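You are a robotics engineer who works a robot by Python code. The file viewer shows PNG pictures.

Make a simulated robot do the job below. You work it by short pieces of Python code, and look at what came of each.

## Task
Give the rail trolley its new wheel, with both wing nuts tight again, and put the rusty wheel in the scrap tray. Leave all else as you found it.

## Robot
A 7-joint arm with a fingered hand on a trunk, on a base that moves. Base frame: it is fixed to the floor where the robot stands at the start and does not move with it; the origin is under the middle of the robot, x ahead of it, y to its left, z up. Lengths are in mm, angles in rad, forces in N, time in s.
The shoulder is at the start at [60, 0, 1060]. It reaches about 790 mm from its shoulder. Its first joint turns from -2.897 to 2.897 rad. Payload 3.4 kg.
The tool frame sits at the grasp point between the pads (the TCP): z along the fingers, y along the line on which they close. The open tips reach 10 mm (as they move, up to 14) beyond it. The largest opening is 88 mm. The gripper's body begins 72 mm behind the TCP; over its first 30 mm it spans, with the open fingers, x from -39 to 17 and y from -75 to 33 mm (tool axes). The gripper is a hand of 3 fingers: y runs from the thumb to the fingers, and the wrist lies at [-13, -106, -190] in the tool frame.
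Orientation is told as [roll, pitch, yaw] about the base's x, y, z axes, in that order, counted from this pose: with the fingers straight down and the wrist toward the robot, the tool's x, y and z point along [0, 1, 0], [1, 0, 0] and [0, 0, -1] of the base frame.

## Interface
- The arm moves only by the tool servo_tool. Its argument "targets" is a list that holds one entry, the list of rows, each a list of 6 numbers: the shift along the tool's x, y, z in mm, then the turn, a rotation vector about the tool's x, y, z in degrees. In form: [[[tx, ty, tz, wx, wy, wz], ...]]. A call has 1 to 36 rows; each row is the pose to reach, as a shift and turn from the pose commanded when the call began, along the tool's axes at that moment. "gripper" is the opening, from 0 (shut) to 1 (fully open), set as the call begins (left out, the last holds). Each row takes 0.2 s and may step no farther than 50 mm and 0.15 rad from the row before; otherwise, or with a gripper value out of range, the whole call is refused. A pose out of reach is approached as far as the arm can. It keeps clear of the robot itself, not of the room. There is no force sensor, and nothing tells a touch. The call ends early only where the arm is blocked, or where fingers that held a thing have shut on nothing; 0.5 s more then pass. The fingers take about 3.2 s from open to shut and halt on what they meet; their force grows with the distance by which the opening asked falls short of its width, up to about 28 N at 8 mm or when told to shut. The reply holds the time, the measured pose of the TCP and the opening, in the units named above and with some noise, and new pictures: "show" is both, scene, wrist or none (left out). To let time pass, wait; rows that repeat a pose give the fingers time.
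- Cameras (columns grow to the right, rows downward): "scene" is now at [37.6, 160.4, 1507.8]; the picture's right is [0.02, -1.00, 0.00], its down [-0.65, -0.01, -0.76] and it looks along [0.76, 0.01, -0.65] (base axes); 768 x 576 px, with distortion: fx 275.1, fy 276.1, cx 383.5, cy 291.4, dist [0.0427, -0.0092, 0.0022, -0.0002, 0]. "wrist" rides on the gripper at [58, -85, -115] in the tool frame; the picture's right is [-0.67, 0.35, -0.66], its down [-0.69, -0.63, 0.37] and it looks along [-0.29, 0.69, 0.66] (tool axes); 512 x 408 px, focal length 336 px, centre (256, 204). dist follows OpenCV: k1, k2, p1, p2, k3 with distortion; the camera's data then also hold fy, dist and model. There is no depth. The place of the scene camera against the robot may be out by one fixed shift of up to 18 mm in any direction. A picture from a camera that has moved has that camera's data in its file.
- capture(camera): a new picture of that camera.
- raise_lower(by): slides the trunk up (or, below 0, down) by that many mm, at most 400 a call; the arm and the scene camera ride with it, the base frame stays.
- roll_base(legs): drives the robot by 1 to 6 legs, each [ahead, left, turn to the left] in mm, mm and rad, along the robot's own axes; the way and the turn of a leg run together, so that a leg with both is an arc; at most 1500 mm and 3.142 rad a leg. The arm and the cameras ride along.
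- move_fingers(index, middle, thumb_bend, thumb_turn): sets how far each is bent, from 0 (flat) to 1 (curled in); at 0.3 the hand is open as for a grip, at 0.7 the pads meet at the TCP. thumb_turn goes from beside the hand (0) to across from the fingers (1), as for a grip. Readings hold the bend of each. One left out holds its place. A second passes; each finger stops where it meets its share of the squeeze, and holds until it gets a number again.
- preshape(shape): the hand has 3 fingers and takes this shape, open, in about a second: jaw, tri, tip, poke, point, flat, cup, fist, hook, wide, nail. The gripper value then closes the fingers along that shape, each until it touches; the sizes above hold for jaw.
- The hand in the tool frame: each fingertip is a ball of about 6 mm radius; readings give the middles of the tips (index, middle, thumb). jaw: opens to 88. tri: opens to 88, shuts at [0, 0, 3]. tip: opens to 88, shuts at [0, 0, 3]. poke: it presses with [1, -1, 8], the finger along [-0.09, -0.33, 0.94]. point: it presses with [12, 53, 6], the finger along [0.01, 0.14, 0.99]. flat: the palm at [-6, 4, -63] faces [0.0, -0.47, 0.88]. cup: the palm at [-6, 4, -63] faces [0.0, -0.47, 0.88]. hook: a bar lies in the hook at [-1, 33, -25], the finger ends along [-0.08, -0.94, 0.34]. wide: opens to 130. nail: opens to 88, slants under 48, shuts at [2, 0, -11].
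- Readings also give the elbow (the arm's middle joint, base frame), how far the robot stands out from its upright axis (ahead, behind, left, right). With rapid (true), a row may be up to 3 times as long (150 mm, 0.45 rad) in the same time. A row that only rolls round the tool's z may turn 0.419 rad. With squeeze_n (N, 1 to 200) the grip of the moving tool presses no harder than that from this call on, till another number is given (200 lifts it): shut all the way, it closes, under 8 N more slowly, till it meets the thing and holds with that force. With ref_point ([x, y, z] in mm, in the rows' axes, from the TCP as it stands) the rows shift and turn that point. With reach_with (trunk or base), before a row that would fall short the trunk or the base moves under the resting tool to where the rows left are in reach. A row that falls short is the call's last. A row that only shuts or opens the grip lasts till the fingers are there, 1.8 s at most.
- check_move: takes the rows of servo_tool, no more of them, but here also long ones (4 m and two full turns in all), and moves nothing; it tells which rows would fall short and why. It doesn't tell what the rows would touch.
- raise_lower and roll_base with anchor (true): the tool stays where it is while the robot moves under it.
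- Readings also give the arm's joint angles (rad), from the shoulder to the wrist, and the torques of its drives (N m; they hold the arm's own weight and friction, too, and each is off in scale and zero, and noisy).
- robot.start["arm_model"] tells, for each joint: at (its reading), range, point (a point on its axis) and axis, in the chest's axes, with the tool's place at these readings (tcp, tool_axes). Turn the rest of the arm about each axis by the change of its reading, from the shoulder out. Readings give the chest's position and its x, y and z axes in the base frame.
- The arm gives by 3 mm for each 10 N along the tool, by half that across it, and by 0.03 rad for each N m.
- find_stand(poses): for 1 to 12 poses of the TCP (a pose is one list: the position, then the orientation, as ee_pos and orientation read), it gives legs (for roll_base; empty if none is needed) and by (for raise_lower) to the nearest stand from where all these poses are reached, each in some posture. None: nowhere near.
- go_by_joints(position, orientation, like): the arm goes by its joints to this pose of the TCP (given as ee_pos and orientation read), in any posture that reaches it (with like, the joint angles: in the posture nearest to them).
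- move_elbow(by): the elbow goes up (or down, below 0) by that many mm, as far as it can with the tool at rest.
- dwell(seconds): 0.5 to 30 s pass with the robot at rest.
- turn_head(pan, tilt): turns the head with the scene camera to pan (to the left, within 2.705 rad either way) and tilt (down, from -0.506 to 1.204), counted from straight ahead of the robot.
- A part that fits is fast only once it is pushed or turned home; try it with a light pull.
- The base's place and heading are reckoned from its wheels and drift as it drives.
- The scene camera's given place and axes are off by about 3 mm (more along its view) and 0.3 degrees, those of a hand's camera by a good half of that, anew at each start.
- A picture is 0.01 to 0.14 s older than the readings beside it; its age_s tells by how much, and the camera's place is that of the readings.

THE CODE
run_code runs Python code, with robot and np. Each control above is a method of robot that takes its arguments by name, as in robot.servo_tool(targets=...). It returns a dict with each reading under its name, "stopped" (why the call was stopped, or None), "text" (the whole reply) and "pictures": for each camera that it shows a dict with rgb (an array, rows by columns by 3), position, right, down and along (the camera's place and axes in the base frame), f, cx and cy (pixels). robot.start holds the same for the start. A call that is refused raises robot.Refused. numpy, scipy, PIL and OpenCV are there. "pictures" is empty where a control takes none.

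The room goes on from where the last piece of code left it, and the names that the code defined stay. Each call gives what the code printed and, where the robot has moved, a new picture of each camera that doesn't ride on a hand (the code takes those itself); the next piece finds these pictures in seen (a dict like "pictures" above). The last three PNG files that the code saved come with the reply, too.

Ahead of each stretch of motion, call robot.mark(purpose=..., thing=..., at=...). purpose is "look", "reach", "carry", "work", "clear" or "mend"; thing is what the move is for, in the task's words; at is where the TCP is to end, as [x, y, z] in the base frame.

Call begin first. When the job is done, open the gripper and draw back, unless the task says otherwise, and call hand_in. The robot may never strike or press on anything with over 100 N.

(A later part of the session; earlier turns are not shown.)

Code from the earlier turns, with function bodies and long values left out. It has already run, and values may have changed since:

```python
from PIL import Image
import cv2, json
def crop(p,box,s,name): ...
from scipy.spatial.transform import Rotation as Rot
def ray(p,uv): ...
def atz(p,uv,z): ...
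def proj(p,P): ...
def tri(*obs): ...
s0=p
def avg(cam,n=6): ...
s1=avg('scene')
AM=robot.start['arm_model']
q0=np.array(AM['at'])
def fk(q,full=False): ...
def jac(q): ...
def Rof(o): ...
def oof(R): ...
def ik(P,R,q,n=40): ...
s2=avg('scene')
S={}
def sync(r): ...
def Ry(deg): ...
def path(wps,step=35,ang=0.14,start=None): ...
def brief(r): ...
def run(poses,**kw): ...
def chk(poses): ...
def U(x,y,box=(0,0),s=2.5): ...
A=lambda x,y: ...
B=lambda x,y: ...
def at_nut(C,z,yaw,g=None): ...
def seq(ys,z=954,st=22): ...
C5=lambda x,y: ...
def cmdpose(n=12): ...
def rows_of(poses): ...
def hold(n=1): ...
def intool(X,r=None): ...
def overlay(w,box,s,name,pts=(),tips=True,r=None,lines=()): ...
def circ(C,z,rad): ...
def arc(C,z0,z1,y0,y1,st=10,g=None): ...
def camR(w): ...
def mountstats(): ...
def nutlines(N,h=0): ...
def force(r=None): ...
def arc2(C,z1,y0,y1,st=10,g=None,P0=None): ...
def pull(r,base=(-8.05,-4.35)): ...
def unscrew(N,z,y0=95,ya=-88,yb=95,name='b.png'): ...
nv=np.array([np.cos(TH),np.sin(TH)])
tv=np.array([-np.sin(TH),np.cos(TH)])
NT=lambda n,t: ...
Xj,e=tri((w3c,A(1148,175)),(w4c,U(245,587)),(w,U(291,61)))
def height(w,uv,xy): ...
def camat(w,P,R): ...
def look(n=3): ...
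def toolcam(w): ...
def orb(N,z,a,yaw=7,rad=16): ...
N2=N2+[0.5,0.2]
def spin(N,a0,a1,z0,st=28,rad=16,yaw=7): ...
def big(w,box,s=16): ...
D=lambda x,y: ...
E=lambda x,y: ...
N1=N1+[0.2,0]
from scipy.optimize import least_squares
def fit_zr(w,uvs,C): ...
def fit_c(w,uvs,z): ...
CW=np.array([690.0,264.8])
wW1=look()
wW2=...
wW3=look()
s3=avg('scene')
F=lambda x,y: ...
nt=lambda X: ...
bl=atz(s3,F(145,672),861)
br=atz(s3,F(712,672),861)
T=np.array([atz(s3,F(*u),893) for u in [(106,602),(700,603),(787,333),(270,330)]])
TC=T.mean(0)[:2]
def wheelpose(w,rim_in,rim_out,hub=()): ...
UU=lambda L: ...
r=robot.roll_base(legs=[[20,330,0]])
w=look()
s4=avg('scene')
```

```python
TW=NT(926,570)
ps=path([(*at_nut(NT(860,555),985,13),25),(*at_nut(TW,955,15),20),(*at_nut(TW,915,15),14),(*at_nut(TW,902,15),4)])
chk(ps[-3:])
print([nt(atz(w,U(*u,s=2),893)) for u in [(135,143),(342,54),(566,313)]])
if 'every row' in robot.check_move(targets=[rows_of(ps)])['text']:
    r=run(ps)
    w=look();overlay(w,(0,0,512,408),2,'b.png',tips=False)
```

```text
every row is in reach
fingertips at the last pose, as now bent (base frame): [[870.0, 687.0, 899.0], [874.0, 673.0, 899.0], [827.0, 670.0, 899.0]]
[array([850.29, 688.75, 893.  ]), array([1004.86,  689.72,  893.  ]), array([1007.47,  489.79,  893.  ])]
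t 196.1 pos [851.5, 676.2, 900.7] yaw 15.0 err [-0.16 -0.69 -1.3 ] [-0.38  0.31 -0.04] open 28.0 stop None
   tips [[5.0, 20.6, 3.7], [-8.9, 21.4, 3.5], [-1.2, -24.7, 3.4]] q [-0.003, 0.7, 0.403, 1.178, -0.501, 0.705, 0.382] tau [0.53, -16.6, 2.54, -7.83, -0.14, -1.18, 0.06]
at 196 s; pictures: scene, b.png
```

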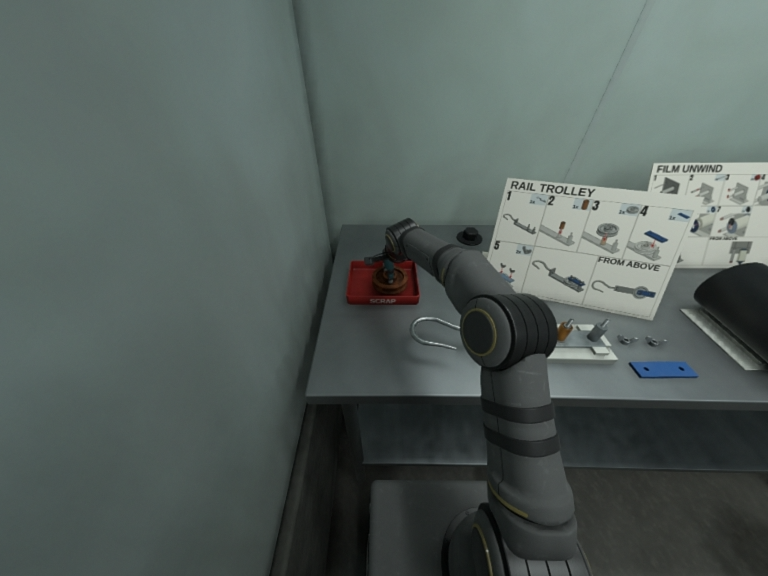

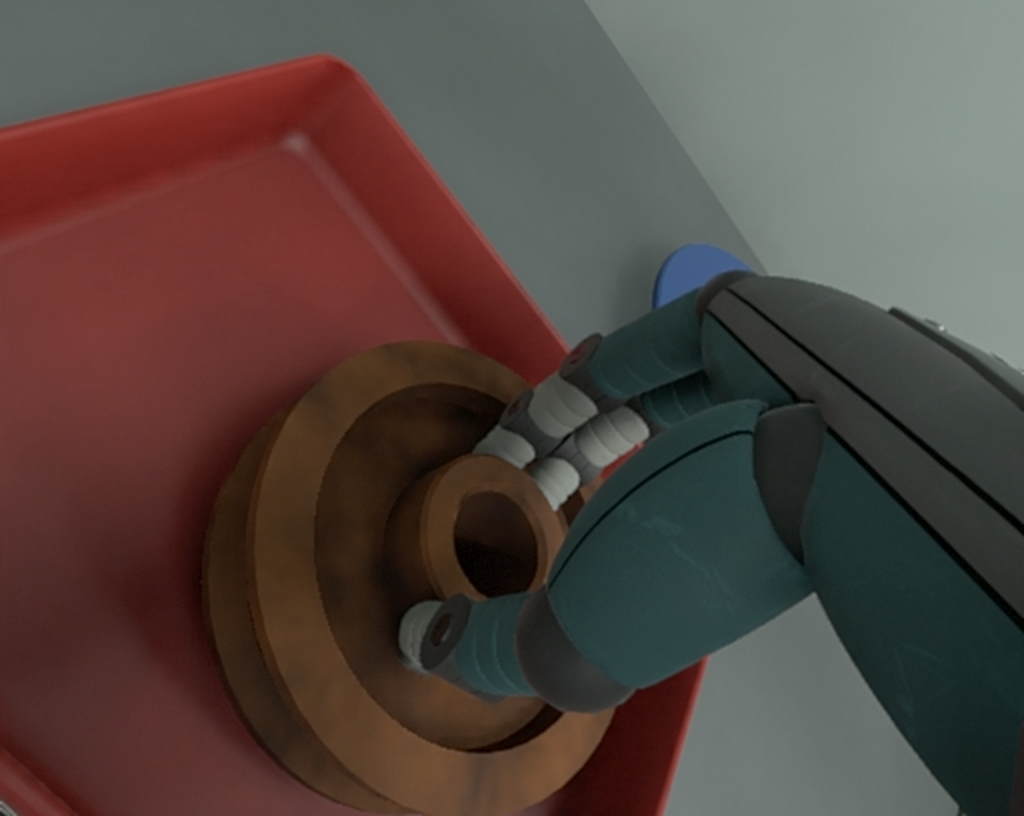

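```python
r=run(path([(*at_nut(TW,899,15),2)]))
robot.mark(purpose='clear',thing='rusty wheel',at=[*map(float,NT(690,440)),1050])
r=run(hold(1)+path([(*at_nut(TW,930,15),12),(*at_nut(NT(880,550),985,13),30),(*at_nut(NT(690,440),1050,7),38)]),gripper=0.56)
print('spindle tip',*[nt(x) if i==0 else x for i,x in enumerate(tri((s0,(430+1097/4-.5,140+298/4-.5)),(s1,(290+152/8-.5,170+455/8-.5))))])
print('upper pin tip',*[nt(x) if i==0 else x for i,x in enumerate(tri((s0,(430+886/4-.5,140+257/4-.5)),(s1,(553/2-.5,100+260/2-.5))))])
print('upper pin base',*[nt(x) if i==0 else x for i,x in enumerate(tri((s0,(430+655/4-.5,140+148/4-.5)),(s1,(456/2-.5,100+244/2-.5)),(s2,(730,196))))])
print('lower pin base',*[nt(x) if i==0 else x for i,x in enumerate(tri((s1,(230+122/11-.5,240+130/11-.5)),(s2,(698,241)),(s3,(723,213))))])
print('wheel',nt(atz(s1,(230+548/11-.5,240+372/11-.5),903)),nt(atz(s2,(735,298),903)))
print('roll',*[nt(x) if i==0 else x for i,x in enumerate(tri((s0,(430+527/4-.5,140+638/4-.5)),(s3,(734,350))))])
```

```text
t 196.9 pos [851.7, 676.7, 898.8] yaw 14.9 err [ 0.04 -0.19 -0.2 ] [-0.24  0.23 -0.1 ] open 28.1 stop None
   tips [[5.0, 20.6, 3.7], [-8.9, 21.4, 3.5], [0.8, -25.6, 2.7]] q [-0.003, 0.696, 0.401, 1.185, -0.501, 0.696, 0.384] tau [0.24, -14.3, 1.38, -6.12, -0.27, -0.7, 0.09]
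t 202.1 pos [635.2, 519.5, 1052.1] yaw 7.0 err [ 2.31 -0.39  2.1 ] [-0.2   0.21  0.05] open 48.8 stop None
   tips [[5.2, 31.1, 3.0], [-8.8, 30.4, 2.1], [-0.4, -30.4, 2.6]] q [0.363, -0.408, 0.284, 1.977, 0.19, 0.922, -0.131] tau [0.06, -1.37, -0.88, -4.89, 0.08, -0.51, -0.02]
spindle tip [ 797.24 -935.81 1115.01] [3.3, 3.3]
upper pin tip [ 819.7  -759.96 1149.84] [5.2, 5.2]
upper pin base [1123.28 -794.14 1132.58] [4.3, 7.3, 3.8]
lower pin base [1116.02 -807.4   982.26] [9.6, 5.1, 4.7]
wheel [ 925.07 -827.62  903.  ] [ 918.38 -812.02  903.  ]
roll [ 644.41 -460.62  925.73] [2.0, 2.0]
at 202 s; pictures: scene
```

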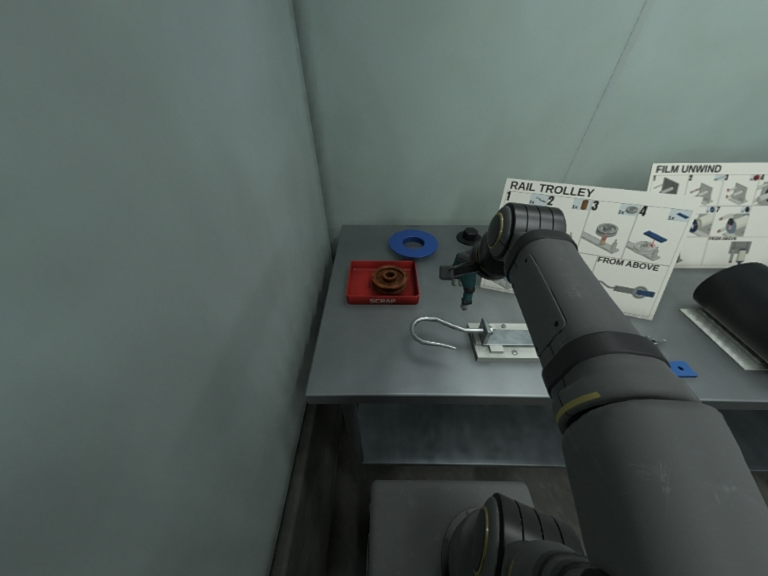

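```python
print(r['robot x, y, heading'],nt(np.array(r['chest position'])))
robot.mark(purpose='reach',thing='new wheel',at=[*map(float,NT(690,-860)),1050])
r=robot.roll_base(legs=[[-8,-1300,0]]);print(r['text']);S['r']=r
S['P'],S['R']=cmdpose(16);print(nt(S['P']),np.degrees(oof(S['R'])))
wN0=w=look();overlay(w,(0,0,512,408),2.5,'b.png',tips=False)
s5=avg('scene',8)
overlay(s5,(340,120,560,360),5,'a.png',tips=False)
```

```text
[229.6, 444.5, 0.123] [281.64 419.4  959.6 ]
time_s: 208.7
ee_pos: [784.6, -747.5, 1051.0]
orientation: [-0.001, 0.003, 0.154]
opening: 48.8
shape: jaw
bend: [0.48, 0.48, 0.48, 1.0]
fingertips: [[5.2, 31.1, 3.0], [-8.8, 30.4, 2.1], [-0.4, -30.4, 2.6]]
joint angles: [0.363, -0.408, 0.283, 1.977, 0.19, 0.92, -0.133]
joint torques: [0.14, -1.81, -0.58, -4.88, 0.03, -0.43, 0.06]
elbow: [373.0, -796.7, 1210.0]
trunk travel left (down, up): [-433.0, 157.0]
robot x, y, heading: [385.7, -831.0, 0.147]
stands out: [467.0, 276.0, 280.0, 269.0]
chest position: [383.3, -828.4, 959.9]
chest axes: [[0.9887, 0.1501, 0.0008], [-0.1501, 0.9887, -0.0008], [-0.0009, 0.0007, 1.0]]
head pan, tilt: [0.002, 0.75]
[ 690.49 -835.75 1051.43] [0.04 0.5  8.68]
at 209 s; pictures: scene, b.png, a.png
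```

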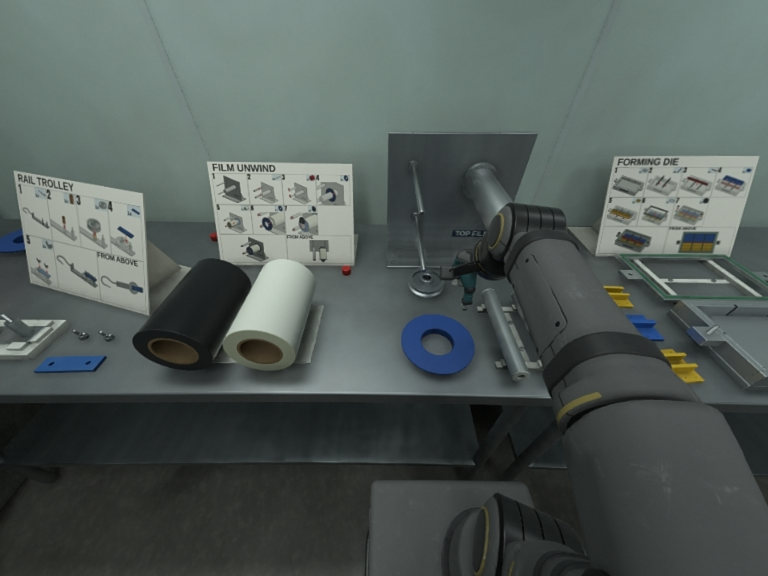

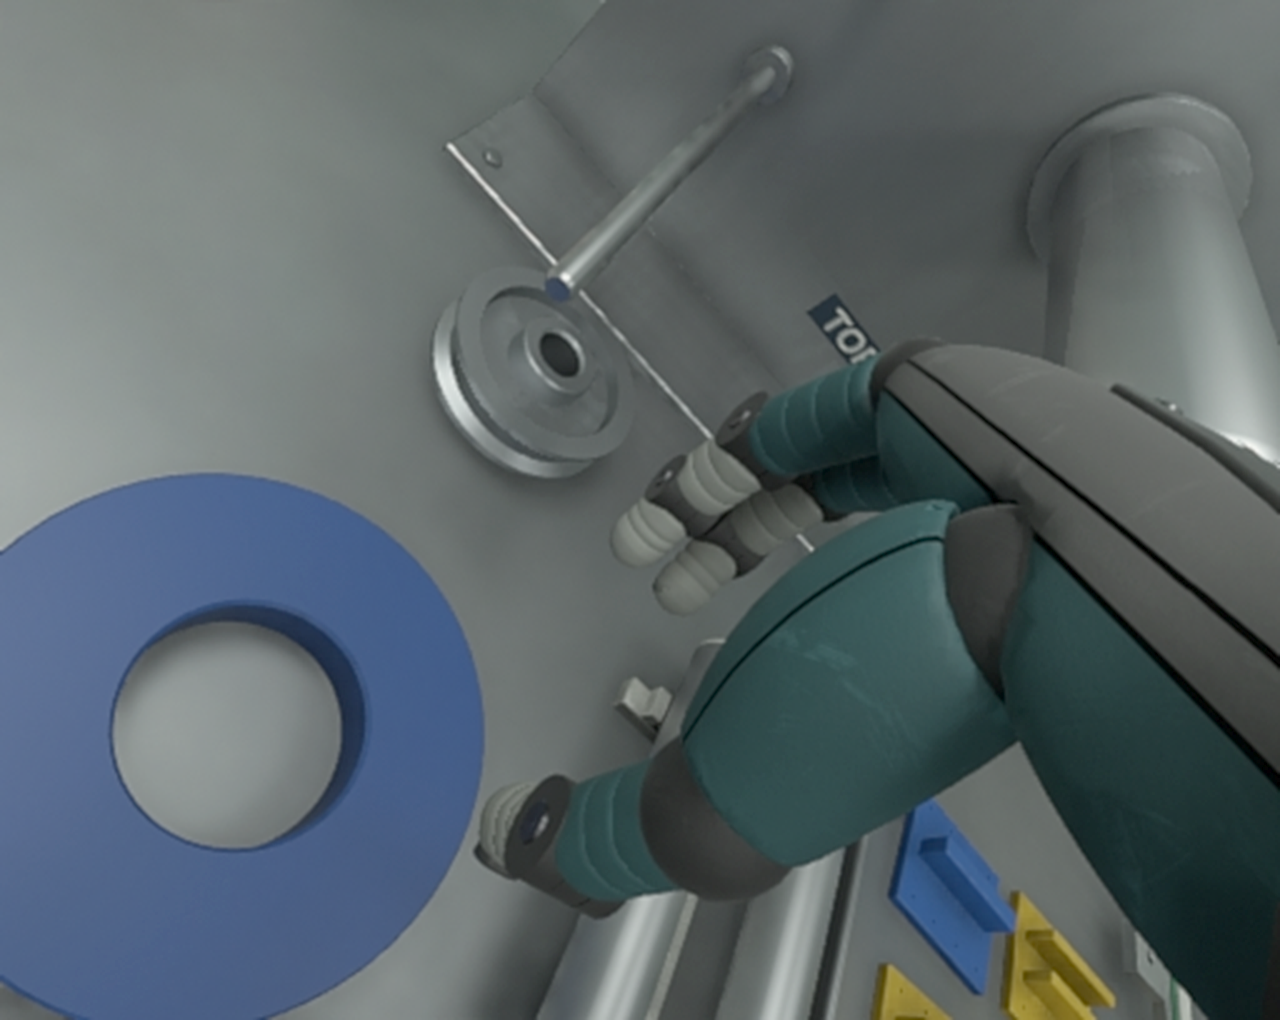

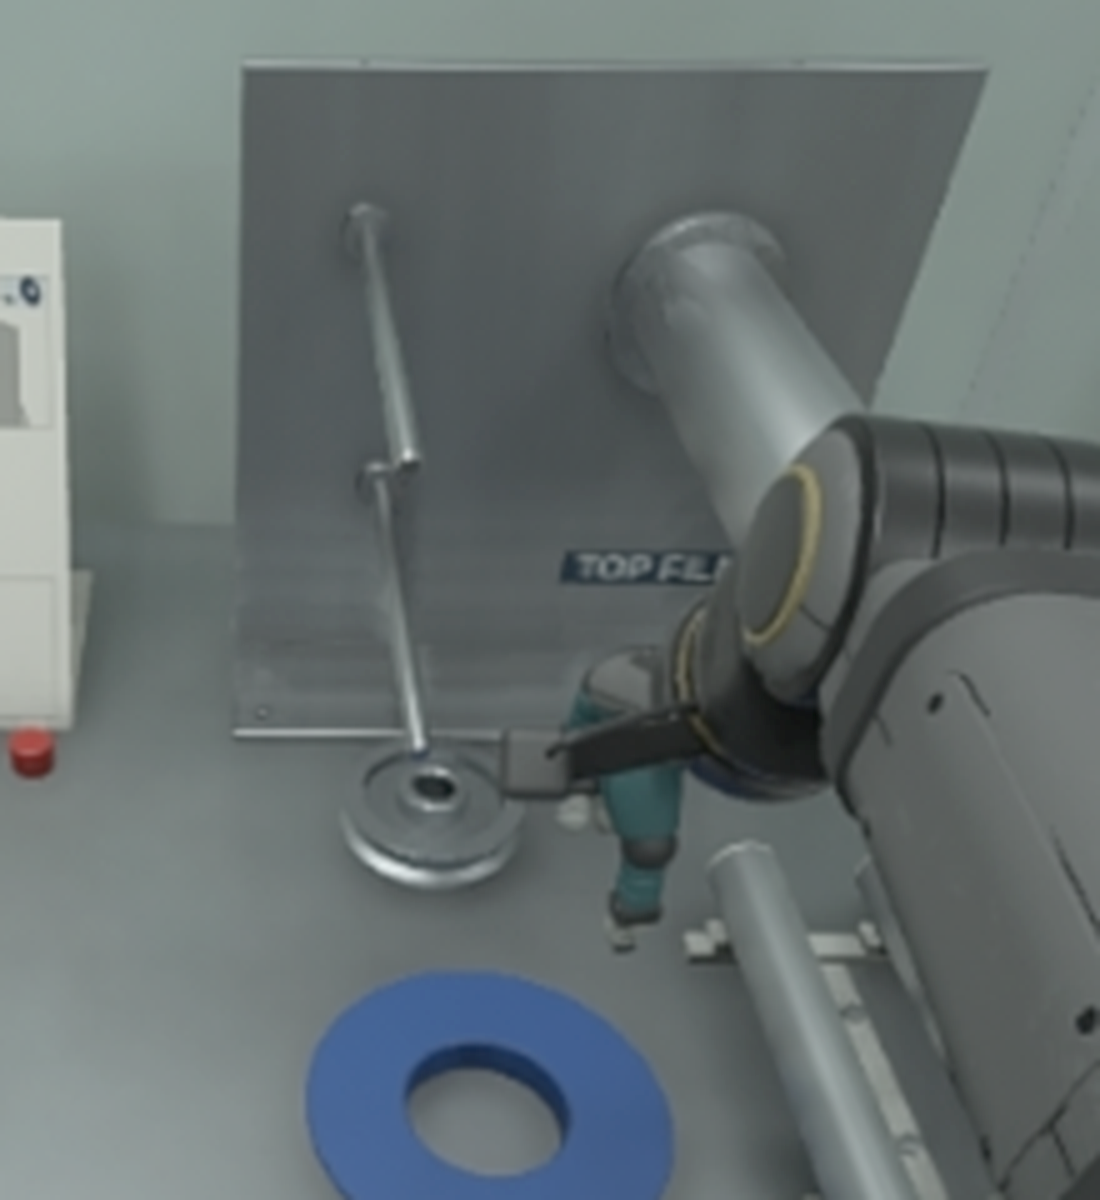

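```python
H=lambda x,y:U(x,y,(340,120),5)
wr=wN0['raw']
e1=atz(s5,(20,392),861);e2=atz(s5,(545,398),861);d=(e1-e2)[:2];TH2=np.arctan2(-d[0],d[1]);print(np.degrees(TH2))
b1=atz(wr,U(449,146),867);b2=atz(wr,U(812,550),867);d=(b1-b2)[:2];print(np.degrees(np.arctan2(-d[0],d[1])))
TH2=np.radians(8.1);nv2=np.array([np.cos(TH2),np.sin(TH2)]);tv2=np.array([-np.sin(TH2),np.cos(TH2)])
nt2=lambda X:np.r_[X[:2]@nv2,X[:2]@tv2,X[2:]];NT2=lambda n,t:n*nv2+t*tv2
print('edge',nt2(e1),nt2(e2),'chest',nt2(np.array(r['chest position'])),'tcp',nt2(S['P']))
for n,a,b in [('hub',H(434,786),U(561,354)),('pin tip',H(419,752),U(557,289)),('pin base',H(377,482),U(768,75)),('foot',H(235,733),U(449,146)),('bolt',H(262,712),U(491,157)),('label',H(563,550),U(835,294)),('label2',H(559,583),U(808,313)),('flange',H(488,1108),U(237,725)),('spindle base',H(695,305),U(1140,195))]:
    X,e=tri((s5,a),(wr,b));print(n,nt2(X),e)
print('hub z903',nt2(atz(wr,U(561,354),903)),nt2(atz(s5,H(434,786),903)),nt2(atz(wN0,U(561,354),903)))
print('foot z867',nt2(b1),nt2(atz(s5,H(235,733),867)))
def atn(w,uv,n):
    o,v=ray(w,uv);return o+v*(n-o[:2]@nv2)/(v[:2]@nv2)
overlay(wN0,(160,90,270,200),9,'a.png',tips=False)
print('fingers',(proj(s5,[S['P']+S['R']@np.array(t) for t in r['fingertips']]+[wr['position']])+.5-[340,120])*5)
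```

```text
7.6222562707223
8.438518369861452
edge [578.26  18.87 861.  ] [  569.44 -1039.41   861.  ] chest [ 262.75 -874.14  959.9 ] tcp [ 671.36 -851.2  1051.43]
hub [ 878.66 -826.91  920.25] [1.5, 1.5]
pin tip [ 793.65 -801.93 1009.68] [0.3, 0.3]
pin base [1068.61 -803.17  999.37] [0.2, 0.2]
foot [ 974.49 -718.18  880.55] [0.5, 0.5]
bolt [ 989.76 -735.01  885.23] [0.4, 0.4]
label [1066.37 -923.21  954.83] [0.2, 0.2]
label2 [1047.19 -919.11  942.92] [0.6, 0.6]
flange [ 680.92 -831.55  894.44] [2.1, 2.1]
spindle base [1053.75 -963.63 1111.43] [1.3, 1.3]
hub z903 [ 901.28 -829.1   903.  ] [ 897.09 -830.79  903.  ] [ 896.36 -827.9   903.  ]
foot z867 [ 993.65 -714.5   867.  ] [ 991.16 -718.18  867.  ]
fingers [[563.8  820.87]
 [600.69 820.36]
 [611.76 933.24]
 [523.97 765.67]]
at 209 s; pictures: a.png
```

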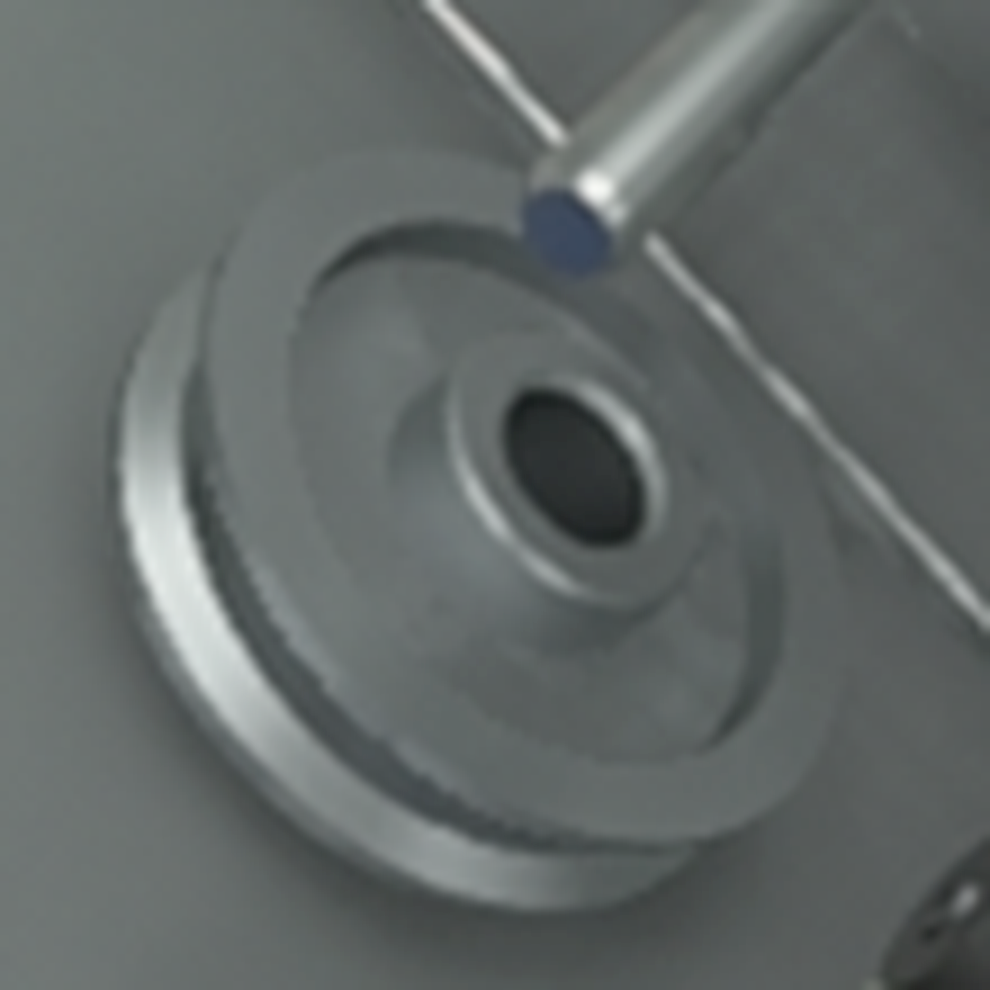

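```python
for zf in (867,871):
    j=atz(wr,U(533,95),zf);print('junction',nt2(j),nt2(atz(s5,H(235,622),zf)))
nb=nt2(atz(wr,U(533,95),869))[0]
pb=atn(wr,U(768,75),nb-6);print('pin base',nt2(pb),nt2(atn(s5,H(377,482),nb-6)))
print('pin tip',nt2(atz(wr,U(557,289),pb[2])),nt2(atz(s5,H(419,752),pb[2])))
ub=atn(s5,H(366,226),nb-6);print('upper',nt2(ub),nt2(atz(s5,H(407,465),ub[2])))
sb=atn(wr,U(1140,195),nb-5);print('spindle',nt2(sb),nt2(atn(s5,H(695,305),nb-5)))
print('top',nt2(atn(s5,H(243,68),nb)),nt2(atn(s5,H(988,70),nb)))
print('flange',fit_c(wr,UU([(484,730),(400,545),(210,473),(30,535),(420,920),(300,1010)]),884),nt2(atz(wr,U(237,725),884)),nt2(atz(wr,U(228,735),861)))
print('roller',nt2(atz(s5,H(740,850),905)),nt2(atz(s5,(520,376),890)),nt2(atz(s5,H(686,945),868)),'red cap',nt2(atz(s5,H(32,742),880)),'cradle',nt2(atz(s5,(324,305),868)),nt2(atz(s5,(311,362),868)))
# stereo with the first stand for a check (relative to the hub)
def tri1(a,b): return nt(tri(a,b)[0])
print(tri1((s1,(230+548/11-.5,240+372/11-.5)),(s2,(735,298))),nt(atz(s1,(230+620/11-.5,240+237/11-.5),pb[2])),nt(atz(s1,(290+152/8-.5,170+455/8-.5),sb[2])))
```

```text
junction [1095.05 -714.93  867.  ] [1117.66 -717.86  867.  ]
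junction [1088.31 -715.99  871.  ] [1111.54 -717.84  871.  ]
pin base [1085.68 -803.26  993.27] [1085.68 -805.29  990.56]
pin tip [ 815.45 -802.7   993.27] [ 813.94 -805.45  993.27]
upper [1085.68 -787.14 1141.25] [ 811.89 -785.6  1141.25]
spindle [1086.68 -974.08 1107.65] [1086.68 -975.86 1098.4 ]
top [1091.68 -719.13 1215.19] [ 1091.68 -1095.66  1212.47]
flange (array([ 799.42, -728.85,   85.59]), array([-0.7, -0. ,  0.8, -0.7,  0.5,  0. ])) [ 684.96 -830.86  884.  ] [ 688.51 -833.69  861.  ]
roller [ 843.52 -987.54  905.  ] [ 599.88 -991.42  890.  ] [ 808.76 -959.27  868.  ] red cap [ 963.86 -593.43  880.  ] cradle [ 816.82 -549.41  868.  ] [ 640.55 -550.72  868.  ]
[ 930.54 -832.49  895.42] [ 844.74 -802.78  993.27] [ 818.88 -962.04 1107.65]
at 209 s; pictures: none, as the robot has not moved
```

```python
def caps(a,b,ra,rb=None,n=6):
    rb=ra if rb is None else rb
    return [np.r_[np.array(a)*(1-s)+np.array(b)*s,ra*(1-s)+rb*s] for s in np.linspace(0,1,n)]
HM=np.array(caps((5,30,3),(7,41,-32),6,9)+caps((7,41,-32),(8,22,-80),9,12)+caps((-9,30,3),(-12,42,-32),6,9)+caps((-12,42,-32),(-12,22,-80),9,12)
 +caps((0,-30,3),(0,-47,-42),6,11)+caps((0,-47,-42),(0,-45,-95),11,19)
 +caps((2,12,-88),(-5,-65,-135),16,24)+caps((-23,12,-88),(-21,-65,-135),16,24)
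 +caps((-13,-80,-155),(-13,-106,-190),36,42)+caps((-13,-106,-190),(-13,-140,-235),42,30)
 +caps((62,-94,-124),(62,-94,-124),19,n=1)+caps((55,-98,-135),(15,-95,-160),10))
def showhand(s,P,R,name,sc=5):
    X=P+HM[:,:3]@R.T;u=proj(s,X);c=u.mean(0).astype(int);box=np.array([c[0]-90,c[1]-80,c[0]+90,c[1]+80])
    im=Image.fromarray(s['rgb']).crop(tuple(box));im=np.array(im.resize((im.width*sc,im.height*sc),Image.LANCZOS));im=(255*(im/255.)**.6).astype(np.uint8)
    m=np.zeros(im.shape[:2],np.uint8)
    for x,uu,rr in zip(X,u,HM[:,3]): cv2.circle(m,tuple(int(v) for v in (uu+.5-box[:2])*sc),int(rr*s['f']*sc/((x-s['position'])@s['along'])),255,-1)
    cv2.drawContours(im,cv2.findContours(m,cv2.RETR_LIST,cv2.CHAIN_APPROX_NONE)[0],-1,(0,255,0),1);return im
Image.fromarray(np.hstack([showhand(s5,S['P'],S['R'],'',4),showhand(s1,np.array([448,-67,1153.7]),Ry(0),'',4)])).save('a.png')
ps_=fk(q0,True)[2];print((ps_-np.array(AM['tcp']))@np.array(AM['tool_axes']).T)
overlay(wN0,(0,0,512,408),2,'b.png',tips=False,pts=list(S['P']+HM[:36,:3]@S['R'].T))
```

```text
[[  66.98 -388.38  247.43]
 [  66.95 -388.35   93.93]
 [  69.29 -403.89   17.34]
 [  65.98 -407.58 -167.96]
 [  40.1  -310.2  -198.22]
 [ -12.61 -105.89 -189.75]
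 [ -12.63  -63.77 -133.87]]
at 209 s; pictures: a.png, b.png
```

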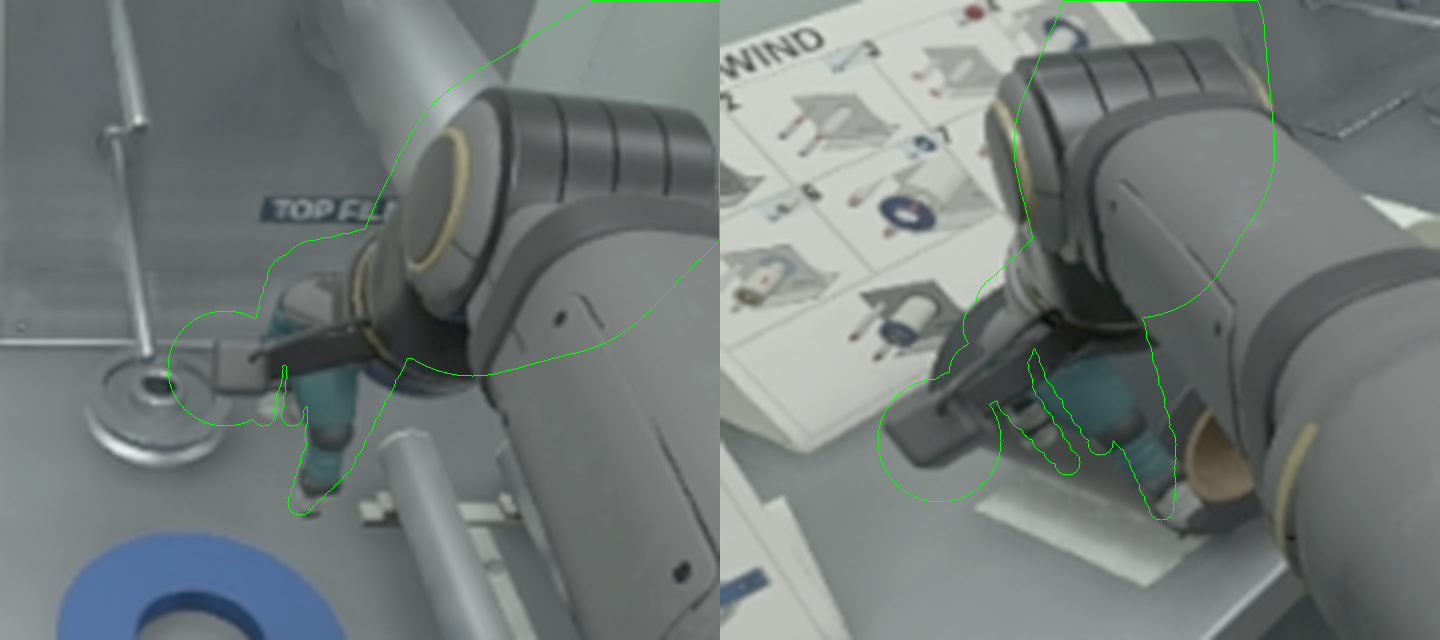

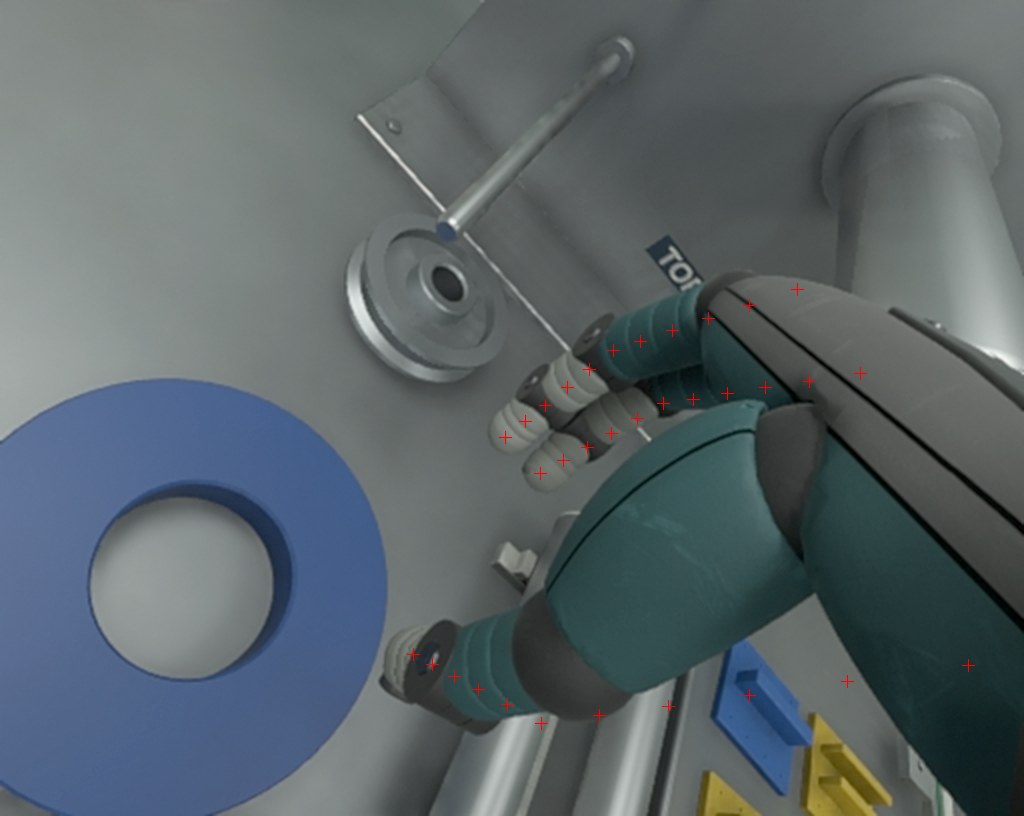

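```python
HM=np.array(caps((5,30,3),(7,41,-32),6,9)+caps((7,41,-32),(8,22,-80),9,12)+caps((-9,30,3),(-12,42,-32),6,9)+caps((-12,42,-32),(-12,22,-80),9,12)
 +caps((0,-30,3),(2,-47,-42),6,11)+caps((2,-47,-42),(0,-45,-95),11,17)
 +caps((1,12,-88),(-5,-60,-130),16,22,10)+caps((-23,12,-88),(-21,-60,-130),16,22,10)
 +caps((-13,-78,-153),(-13,-106,-190),33,46)
 +caps((61,-92,-122),(61,-92,-122),16,n=1)+caps((55,-96,-130),(15,-90,-155),9))
def Rloc(yaw,roll,pitch): # in the local n,t frame; roll about tool y, pitch about tool x
    return Rof([0,0,np.radians(yaw)])@Rot.from_rotvec([0,np.radians(roll),0]).as_matrix()@Rot.from_rotvec([np.radians(pitch),0,0]).as_matrix()
OB=[(-803,991,6,813),(-787,1139,6,810),(-975,1103,37,790)]
def clear(P,R,M=None):
    M=HM if M is None else M
    X=P+M[:,:3]@R.T;out=[]
    for t,z,rad,n0 in OB:
        dr=np.hypot(X[:,1]-t,X[:,2]-z)-rad;dn=n0-X[:,0]
        d=np.where((dr>0)&(dn>0),np.hypot(dr,dn),np.maximum(dr,dn))-M[:,3];out.append(d.min())
    return np.array(out)
for roll in (-25,-20,-15,-10,0,10,12,15,18,20,25,30):
    best=[]
    for yaw in range(-120,121,4):
        for pitch in (-6,-3,0,3,6):
            R=Rloc(yaw,roll,pitch);P=np.array([898,-828,895.5])-R@[-1.3,0,3]
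            c=clear(P,R);best.append((c.min(),yaw,pitch,c,P+R@[-13,-106,-190]))
    best.sort(key=lambda x:-x[0]);print(roll,*best[0]);print('     ',*[b for b in best if b[2]==0][0])
```

```text
-25 -8.38252948016793 -120 6 [ -8.38   2.76 101.16] [1005.75 -791.77 1084.45]
      -12.79876901408771 -104 0 [-12.8   25.76 121.74] [ 992.5  -742.32 1075.36]
-20 -9.803759239501884 -120 6 [ -9.8   -3.15 109.02] [ 991.24 -783.4  1090.28]
      -12.04066261594621 -104 0 [-12.04  23.74 122.36] [ 977.03 -738.46 1080.86]
-15 -8.913638867695841 -80 6 [ -8.91  14.93 118.23] [ 923.82 -736.89 1094.63]
      -10.030313420117563 -100 0 [-10.03  26.32 123.48] [ 954.47 -730.32 1084.95]
-10 -7.838105553529736 -88 3 [ -7.84  20.21 120.52] [ 917.55 -731.5  1092.8 ]
      -8.741675167902265 -104 0 [ -8.74  24.41 123.49] [ 944.98 -730.47 1087.6 ]
0 0.7128658593429904 0 6 [ 0.71 14.45 52.37] [ 812.75 -839.7  1098.52]
      0.7005943814084645 0 0 [ 0.7  23.37 53.07] [ 792.  -839.7 1088.5]
10 15.277221011291942 0 6 [15.28 46.91 17.68] [ 812.75 -874.78 1093.41]
      14.601162029516367 0 0 [14.6  52.03 20.8 ] [ 792.   -873.04 1083.54]
12 17.996305761739276 -4 3 [18.   49.88 19.39] [ 798.81 -873.86 1087.02]
      17.6999979521332 -4 0 [17.7  52.8  22.11] [ 788.66 -872.05 1081.85]
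15 19.065044792902892 -8 0 [19.07 56.87 21.15] [ 784.51 -873.9  1078.9 ]
      19.065044792902892 -8 0 [19.07 56.87 21.15] [ 784.51 -873.9  1078.9 ]
18 20.30005453834865 -12 0 [20.3  61.11 21.36] [ 779.6  -875.18 1075.44]
      20.30005453834865 -12 0 [20.3  61.11 21.36] [ 779.6  -875.18 1075.44]
20 19.894990370854583 -16 0 [19.89 62.2  25.17] [ 774.88 -872.8  1072.86]
      19.894990370854583 -16 0 [19.89 62.2  25.17] [ 774.88 -872.8  1072.86]
25 23.211408183646768 -20 0 [23.21 73.34 24.57] [ 766.87 -878.36 1065.47]
      23.211408183646768 -20 0 [23.21 73.34 24.57] [ 766.87 -878.36 1065.47]
30 25.505841741177353 -28 3 [25.51 78.36 26.7 ] [ 762.15 -879.53 1061.37]
      23.1760649488006 -28 0 [23.18 79.54 37.53] [ 754.35 -872.39 1056.79]
at 209 s; pictures: none, as the robot has not moved
```

```python
RL2=Rot.from_euler('z',TH2).as_matrix()
RN=RL2@Rloc(-4,12,0)
def PW(n,t,z,R=None):
    R=RN if R is None else R
    return (RL2@np.array([n,t,z])-R@np.array([-1.3,0,3]),R)
robot.mark(purpose='reach',thing='new wheel',at=[float(x) for x in PW(898,-828,895)[0]])
ps=path([(*PW(745,-832,930),22)]);chk(ps+path([PW(898,-830,918),PW(898,-828,895)],start=ps[-1]))
r=run(ps)
wN1=w=look(6);overlay(w,(0,0,512,408),2.5,'b.png',tips=False,lines=[circ(NT2(898,-828),903,21.3),circ(NT2(898,-828),897,52.3)],pts=[RL2@[815,-803,991],RL2@[1086,-803,991]])
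```

```text
every row is in reach
fingertips at the last pose, as now bent (base frame): [[1037.0, -684.0, 897.0], [1037.0, -698.0, 895.0], [976.0, -694.0, 897.0]]
t 210.7 pos [856.5, -717.0, 933.5] yaw 4.2 err [1.75 1.08 0.3 ] [-0.24 -0.19  0.08] open 48.8 stop None
   tips [[5.2, 31.1, 3.0], [-8.8, 30.4, 2.1], [-0.4, -30.4, 2.6]] q [0.326, -0.056, 0.305, 2.08, 0.321, 0.468, -0.108] tau [-0.03, -4.53, -0.31, -4.99, 0.13, -0.33, 0.01]
at 211 s; pictures: scene, b.png
```

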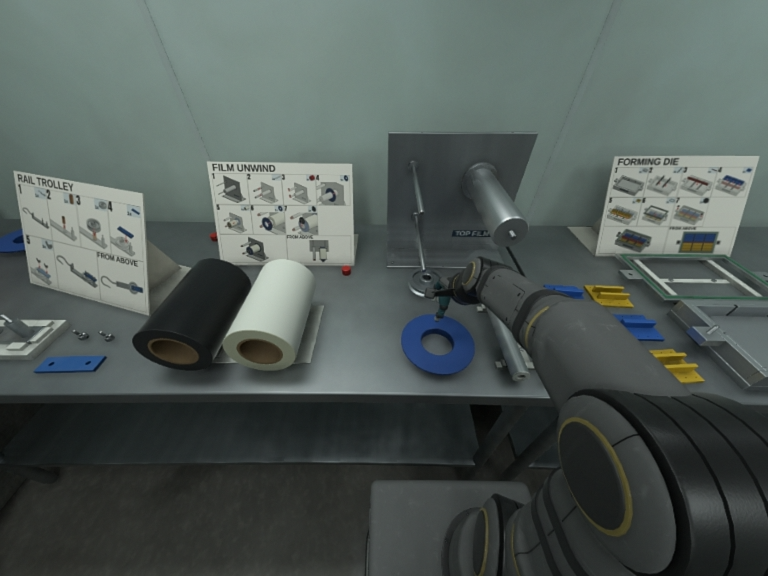

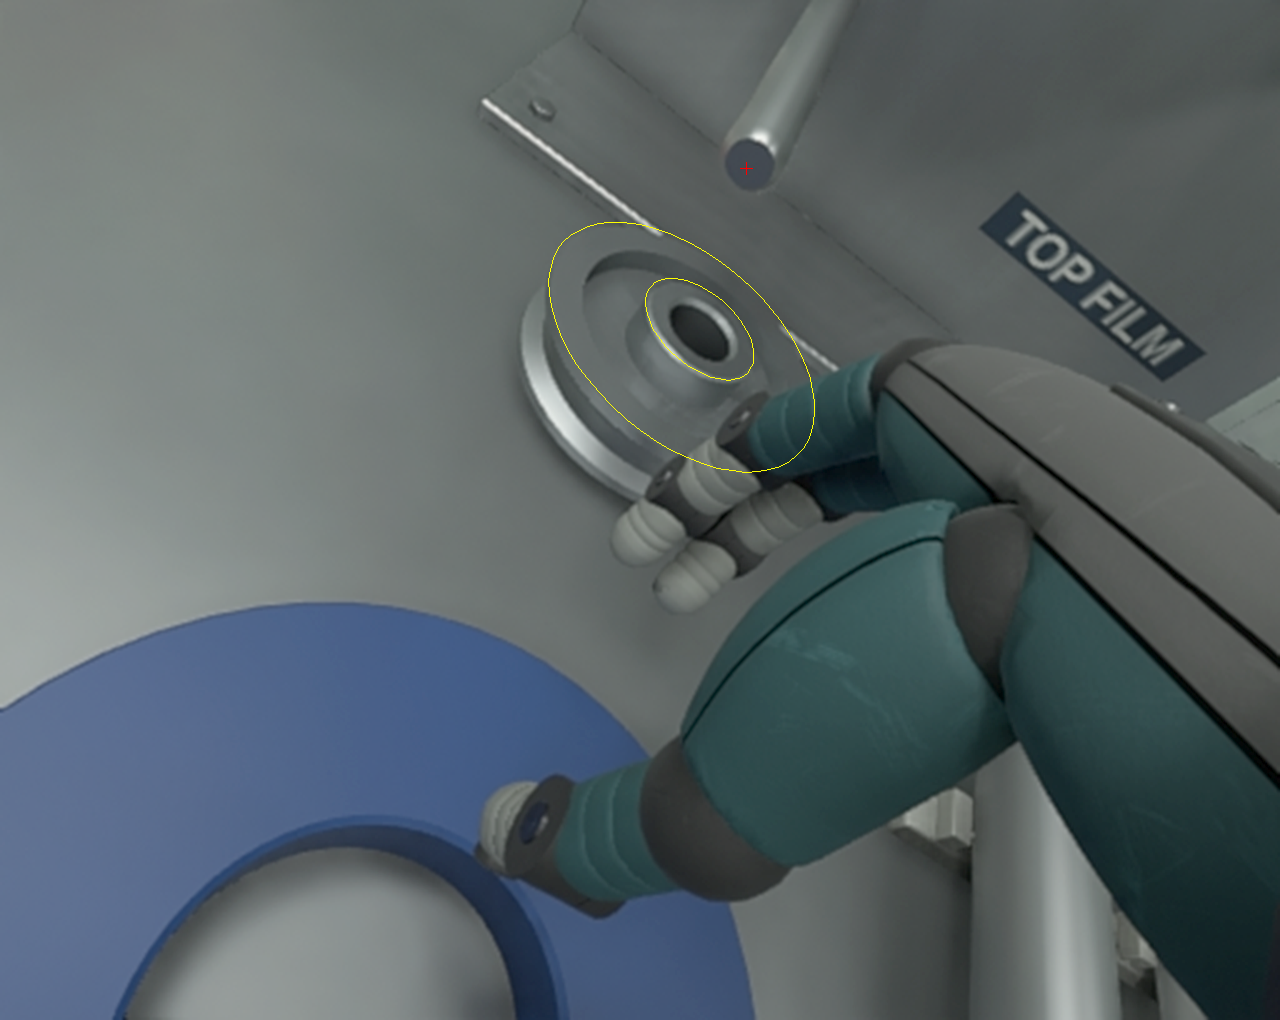

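```python
s6=avg('scene')
X,e=tri((wN0,U(557,289)),(wN1,U(750,164)));print('pin',nt2(X),e)
X,e=tri((wN0,U(562,353)),(wN1,U(701,329)));print('hub',nt2(X),e,nt2(atz(wN1,U(701,329),903)))
print('spindle tip',nt2(atz(s6,(510,231.5),1103)))
way=[(820,-833,922),(898,-830,918)]
for a,b in [((745,-832,930),way[0]),(way[0],way[1]),(way[1],(898,-828,895))]:
    print(np.min([clear(RL2.T@PW(*p)[0],RL2.T@RN) for p in np.linspace(a,b,20)],0))
r=run(path([(*PW(*way[0]),18),(*PW(*way[1]),12)]))
wN2=w=look(6);overlay(w,(0,0,512,408),2.5,'b.png',tips=False,lines=[circ(NT2(898,-828),903,21.3),circ(NT2(898,-828),897,52.3),circ(NT2(898,-828),897,41.4)])
```

```text
pin [ 810.27 -802.28  994.19] [0.6, 0.6]
hub [ 896.87 -828.04  903.38] [0.2, 0.2] [ 897.36 -828.26  903.  ]
spindle tip [ 804.65 -972.17 1103.  ]
[19.35 86.93 52.31]
[16.51 44.25 17.97]
[16.51 44.25 17.97]
t 214.3 pos [1005.8, -693.7, 921.1] yaw 4.2 err [-0.14  0.84 -0.1 ] [-0.24 -0.19  0.08] open 48.8 stop None
   tips [[5.2, 31.1, 3.0], [-8.8, 30.4, 2.1], [-0.4, -30.4, 2.6]] q [0.168, 0.532, 0.227, 1.361, 0.016, 0.592, 0.124] tau [0.33, -10.99, 1.08, -4.66, 0.08, -0.54, 0.02]
at 214 s; pictures: scene, b.png
```

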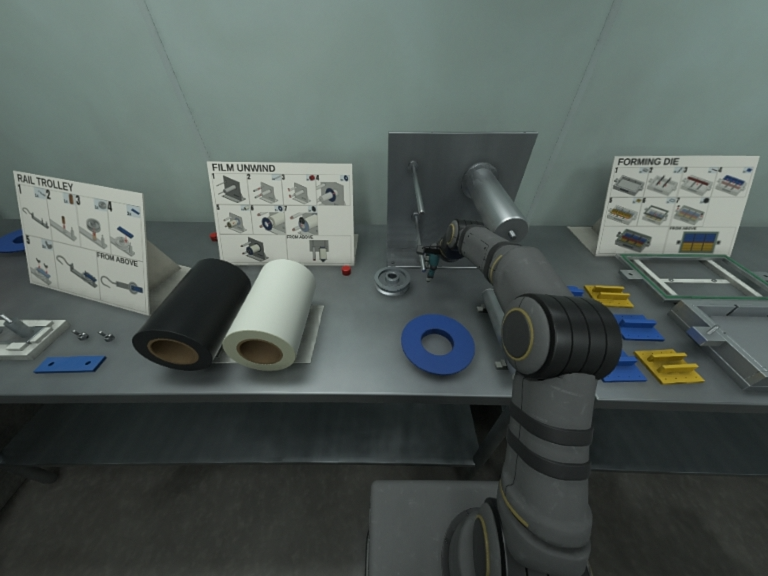

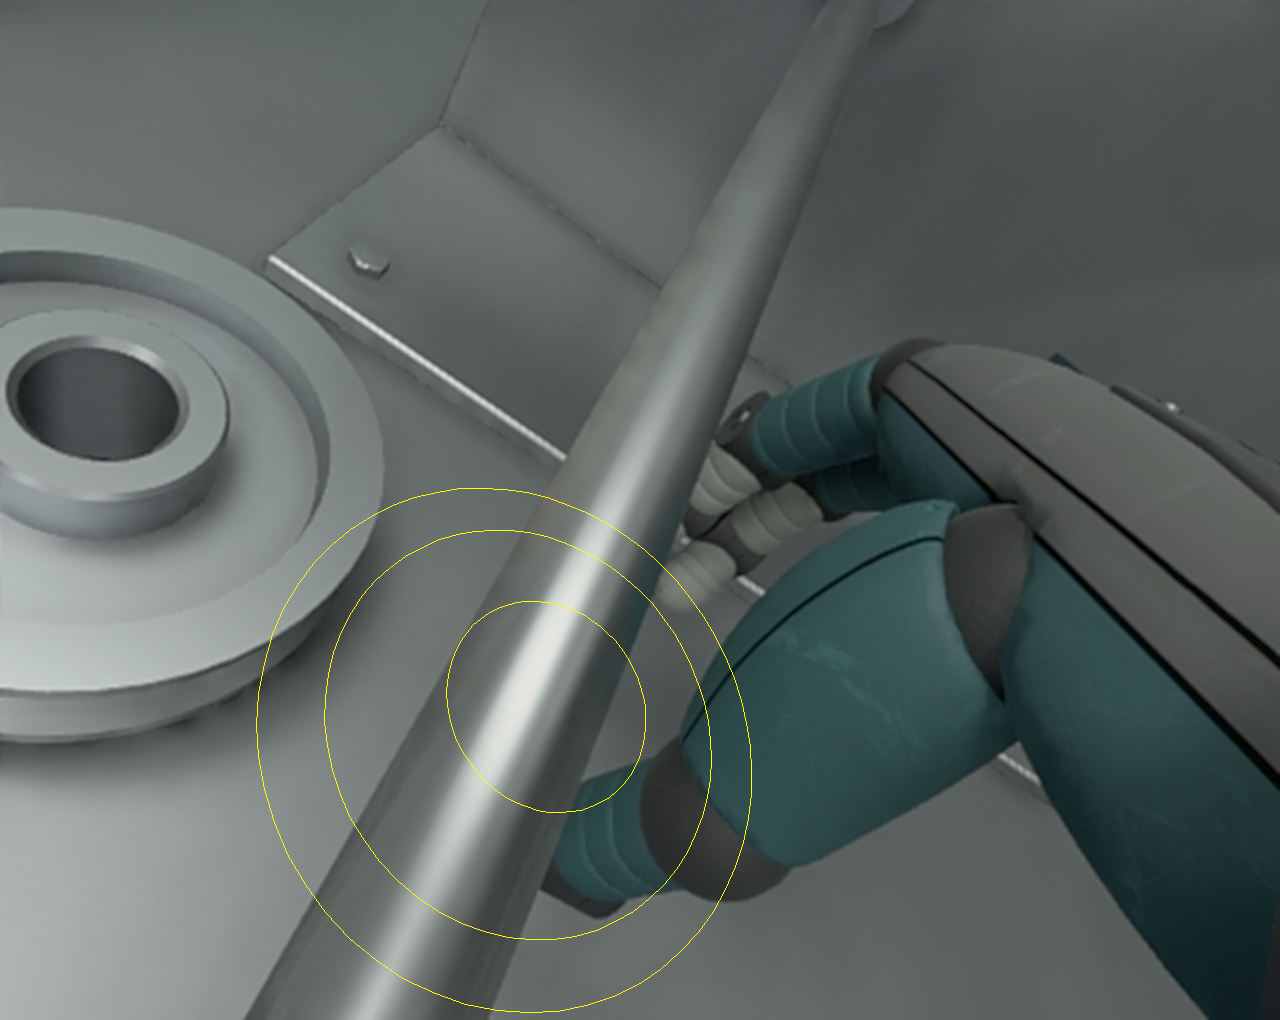

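```python
w2_=look(4);print('image change',np.abs(w2_['rgb'].astype(float)-wN2['rgb'])[80:300,:160].mean())
s7=avg('scene',6)
c=fit_c(w2_,UU([(5,390),(40,347),(100,335),(160,355),(189,405),(165,450),(105,463),(35,440)]),903);print(c,nt2(c[0][:2]))
c2=fit_c(w2_,UU([(10,207),(150,222),(280,287),(360,380),(384,470),(345,575),(250,650),(100,690),(10,690)]),897);print(c2,nt2(c2[0][:2]))
WN=nt2((c[0][:2]+c2[0][:2])/2);print(WN)
OB=[(-802.5,993,6,810),(-787,1141,6,808),(-973,1103,37,790)]
for yaw in (0,-10,-20):
    for roll in (0,-3):
        R=Rloc(yaw,roll,0);print(yaw,roll,[clear(np.r_[WN,z]-R@[-1.3,0,3],R) for z in (895,930)])
d=np.abs(s7['rgb'].astype(float)-s6['rgb']).mean(2)
Image.fromarray(np.clip(d*5,0,255).astype(np.uint8)).save('a.png')
overlay(s7,(320,200,560,360),5,'b.png',tips=False)
```

```text
image change 4.577376893939394
(array([ 997.07, -595.5 ,   13.92]), array([ 0.1, -0.3,  0.2,  0.3, -0.4,  0.2,  0. , -0. ])) [ 903.22 -730.05]
(array([ 996.45, -595.19,   52.11]), array([-0.8,  1. ,  0.3, -0.6, -0.1, -0. ,  0.1,  0.1,  0. ])) [ 902.64 -729.65]
[ 902.93 -729.85]
0 0 [array([ 28.09,  18.77, 148.94]), array([ 36.14,  -1.71, 149.31])]
0 -3 [array([ 33.44,  25.41, 159.01]), array([ 40.84,   7.46, 159.42])]
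-10 0 [array([ 27.69,  31.97, 167.48]), array([ 34.61,  15.6 , 167.83])]
-10 -3 [array([ 32.25,  39.37, 177.41]), array([ 39.23,  24.75, 177.79])]
-20 0 [array([ 26.66,  46.39, 185.83]), array([ 33.7 ,  32.83, 180.52])]
-20 -3 [array([ 31.  ,  54.06, 195.3 ]), array([ 38.09,  41.75, 184.4 ])]
at 214 s; pictures: a.png, b.png
```

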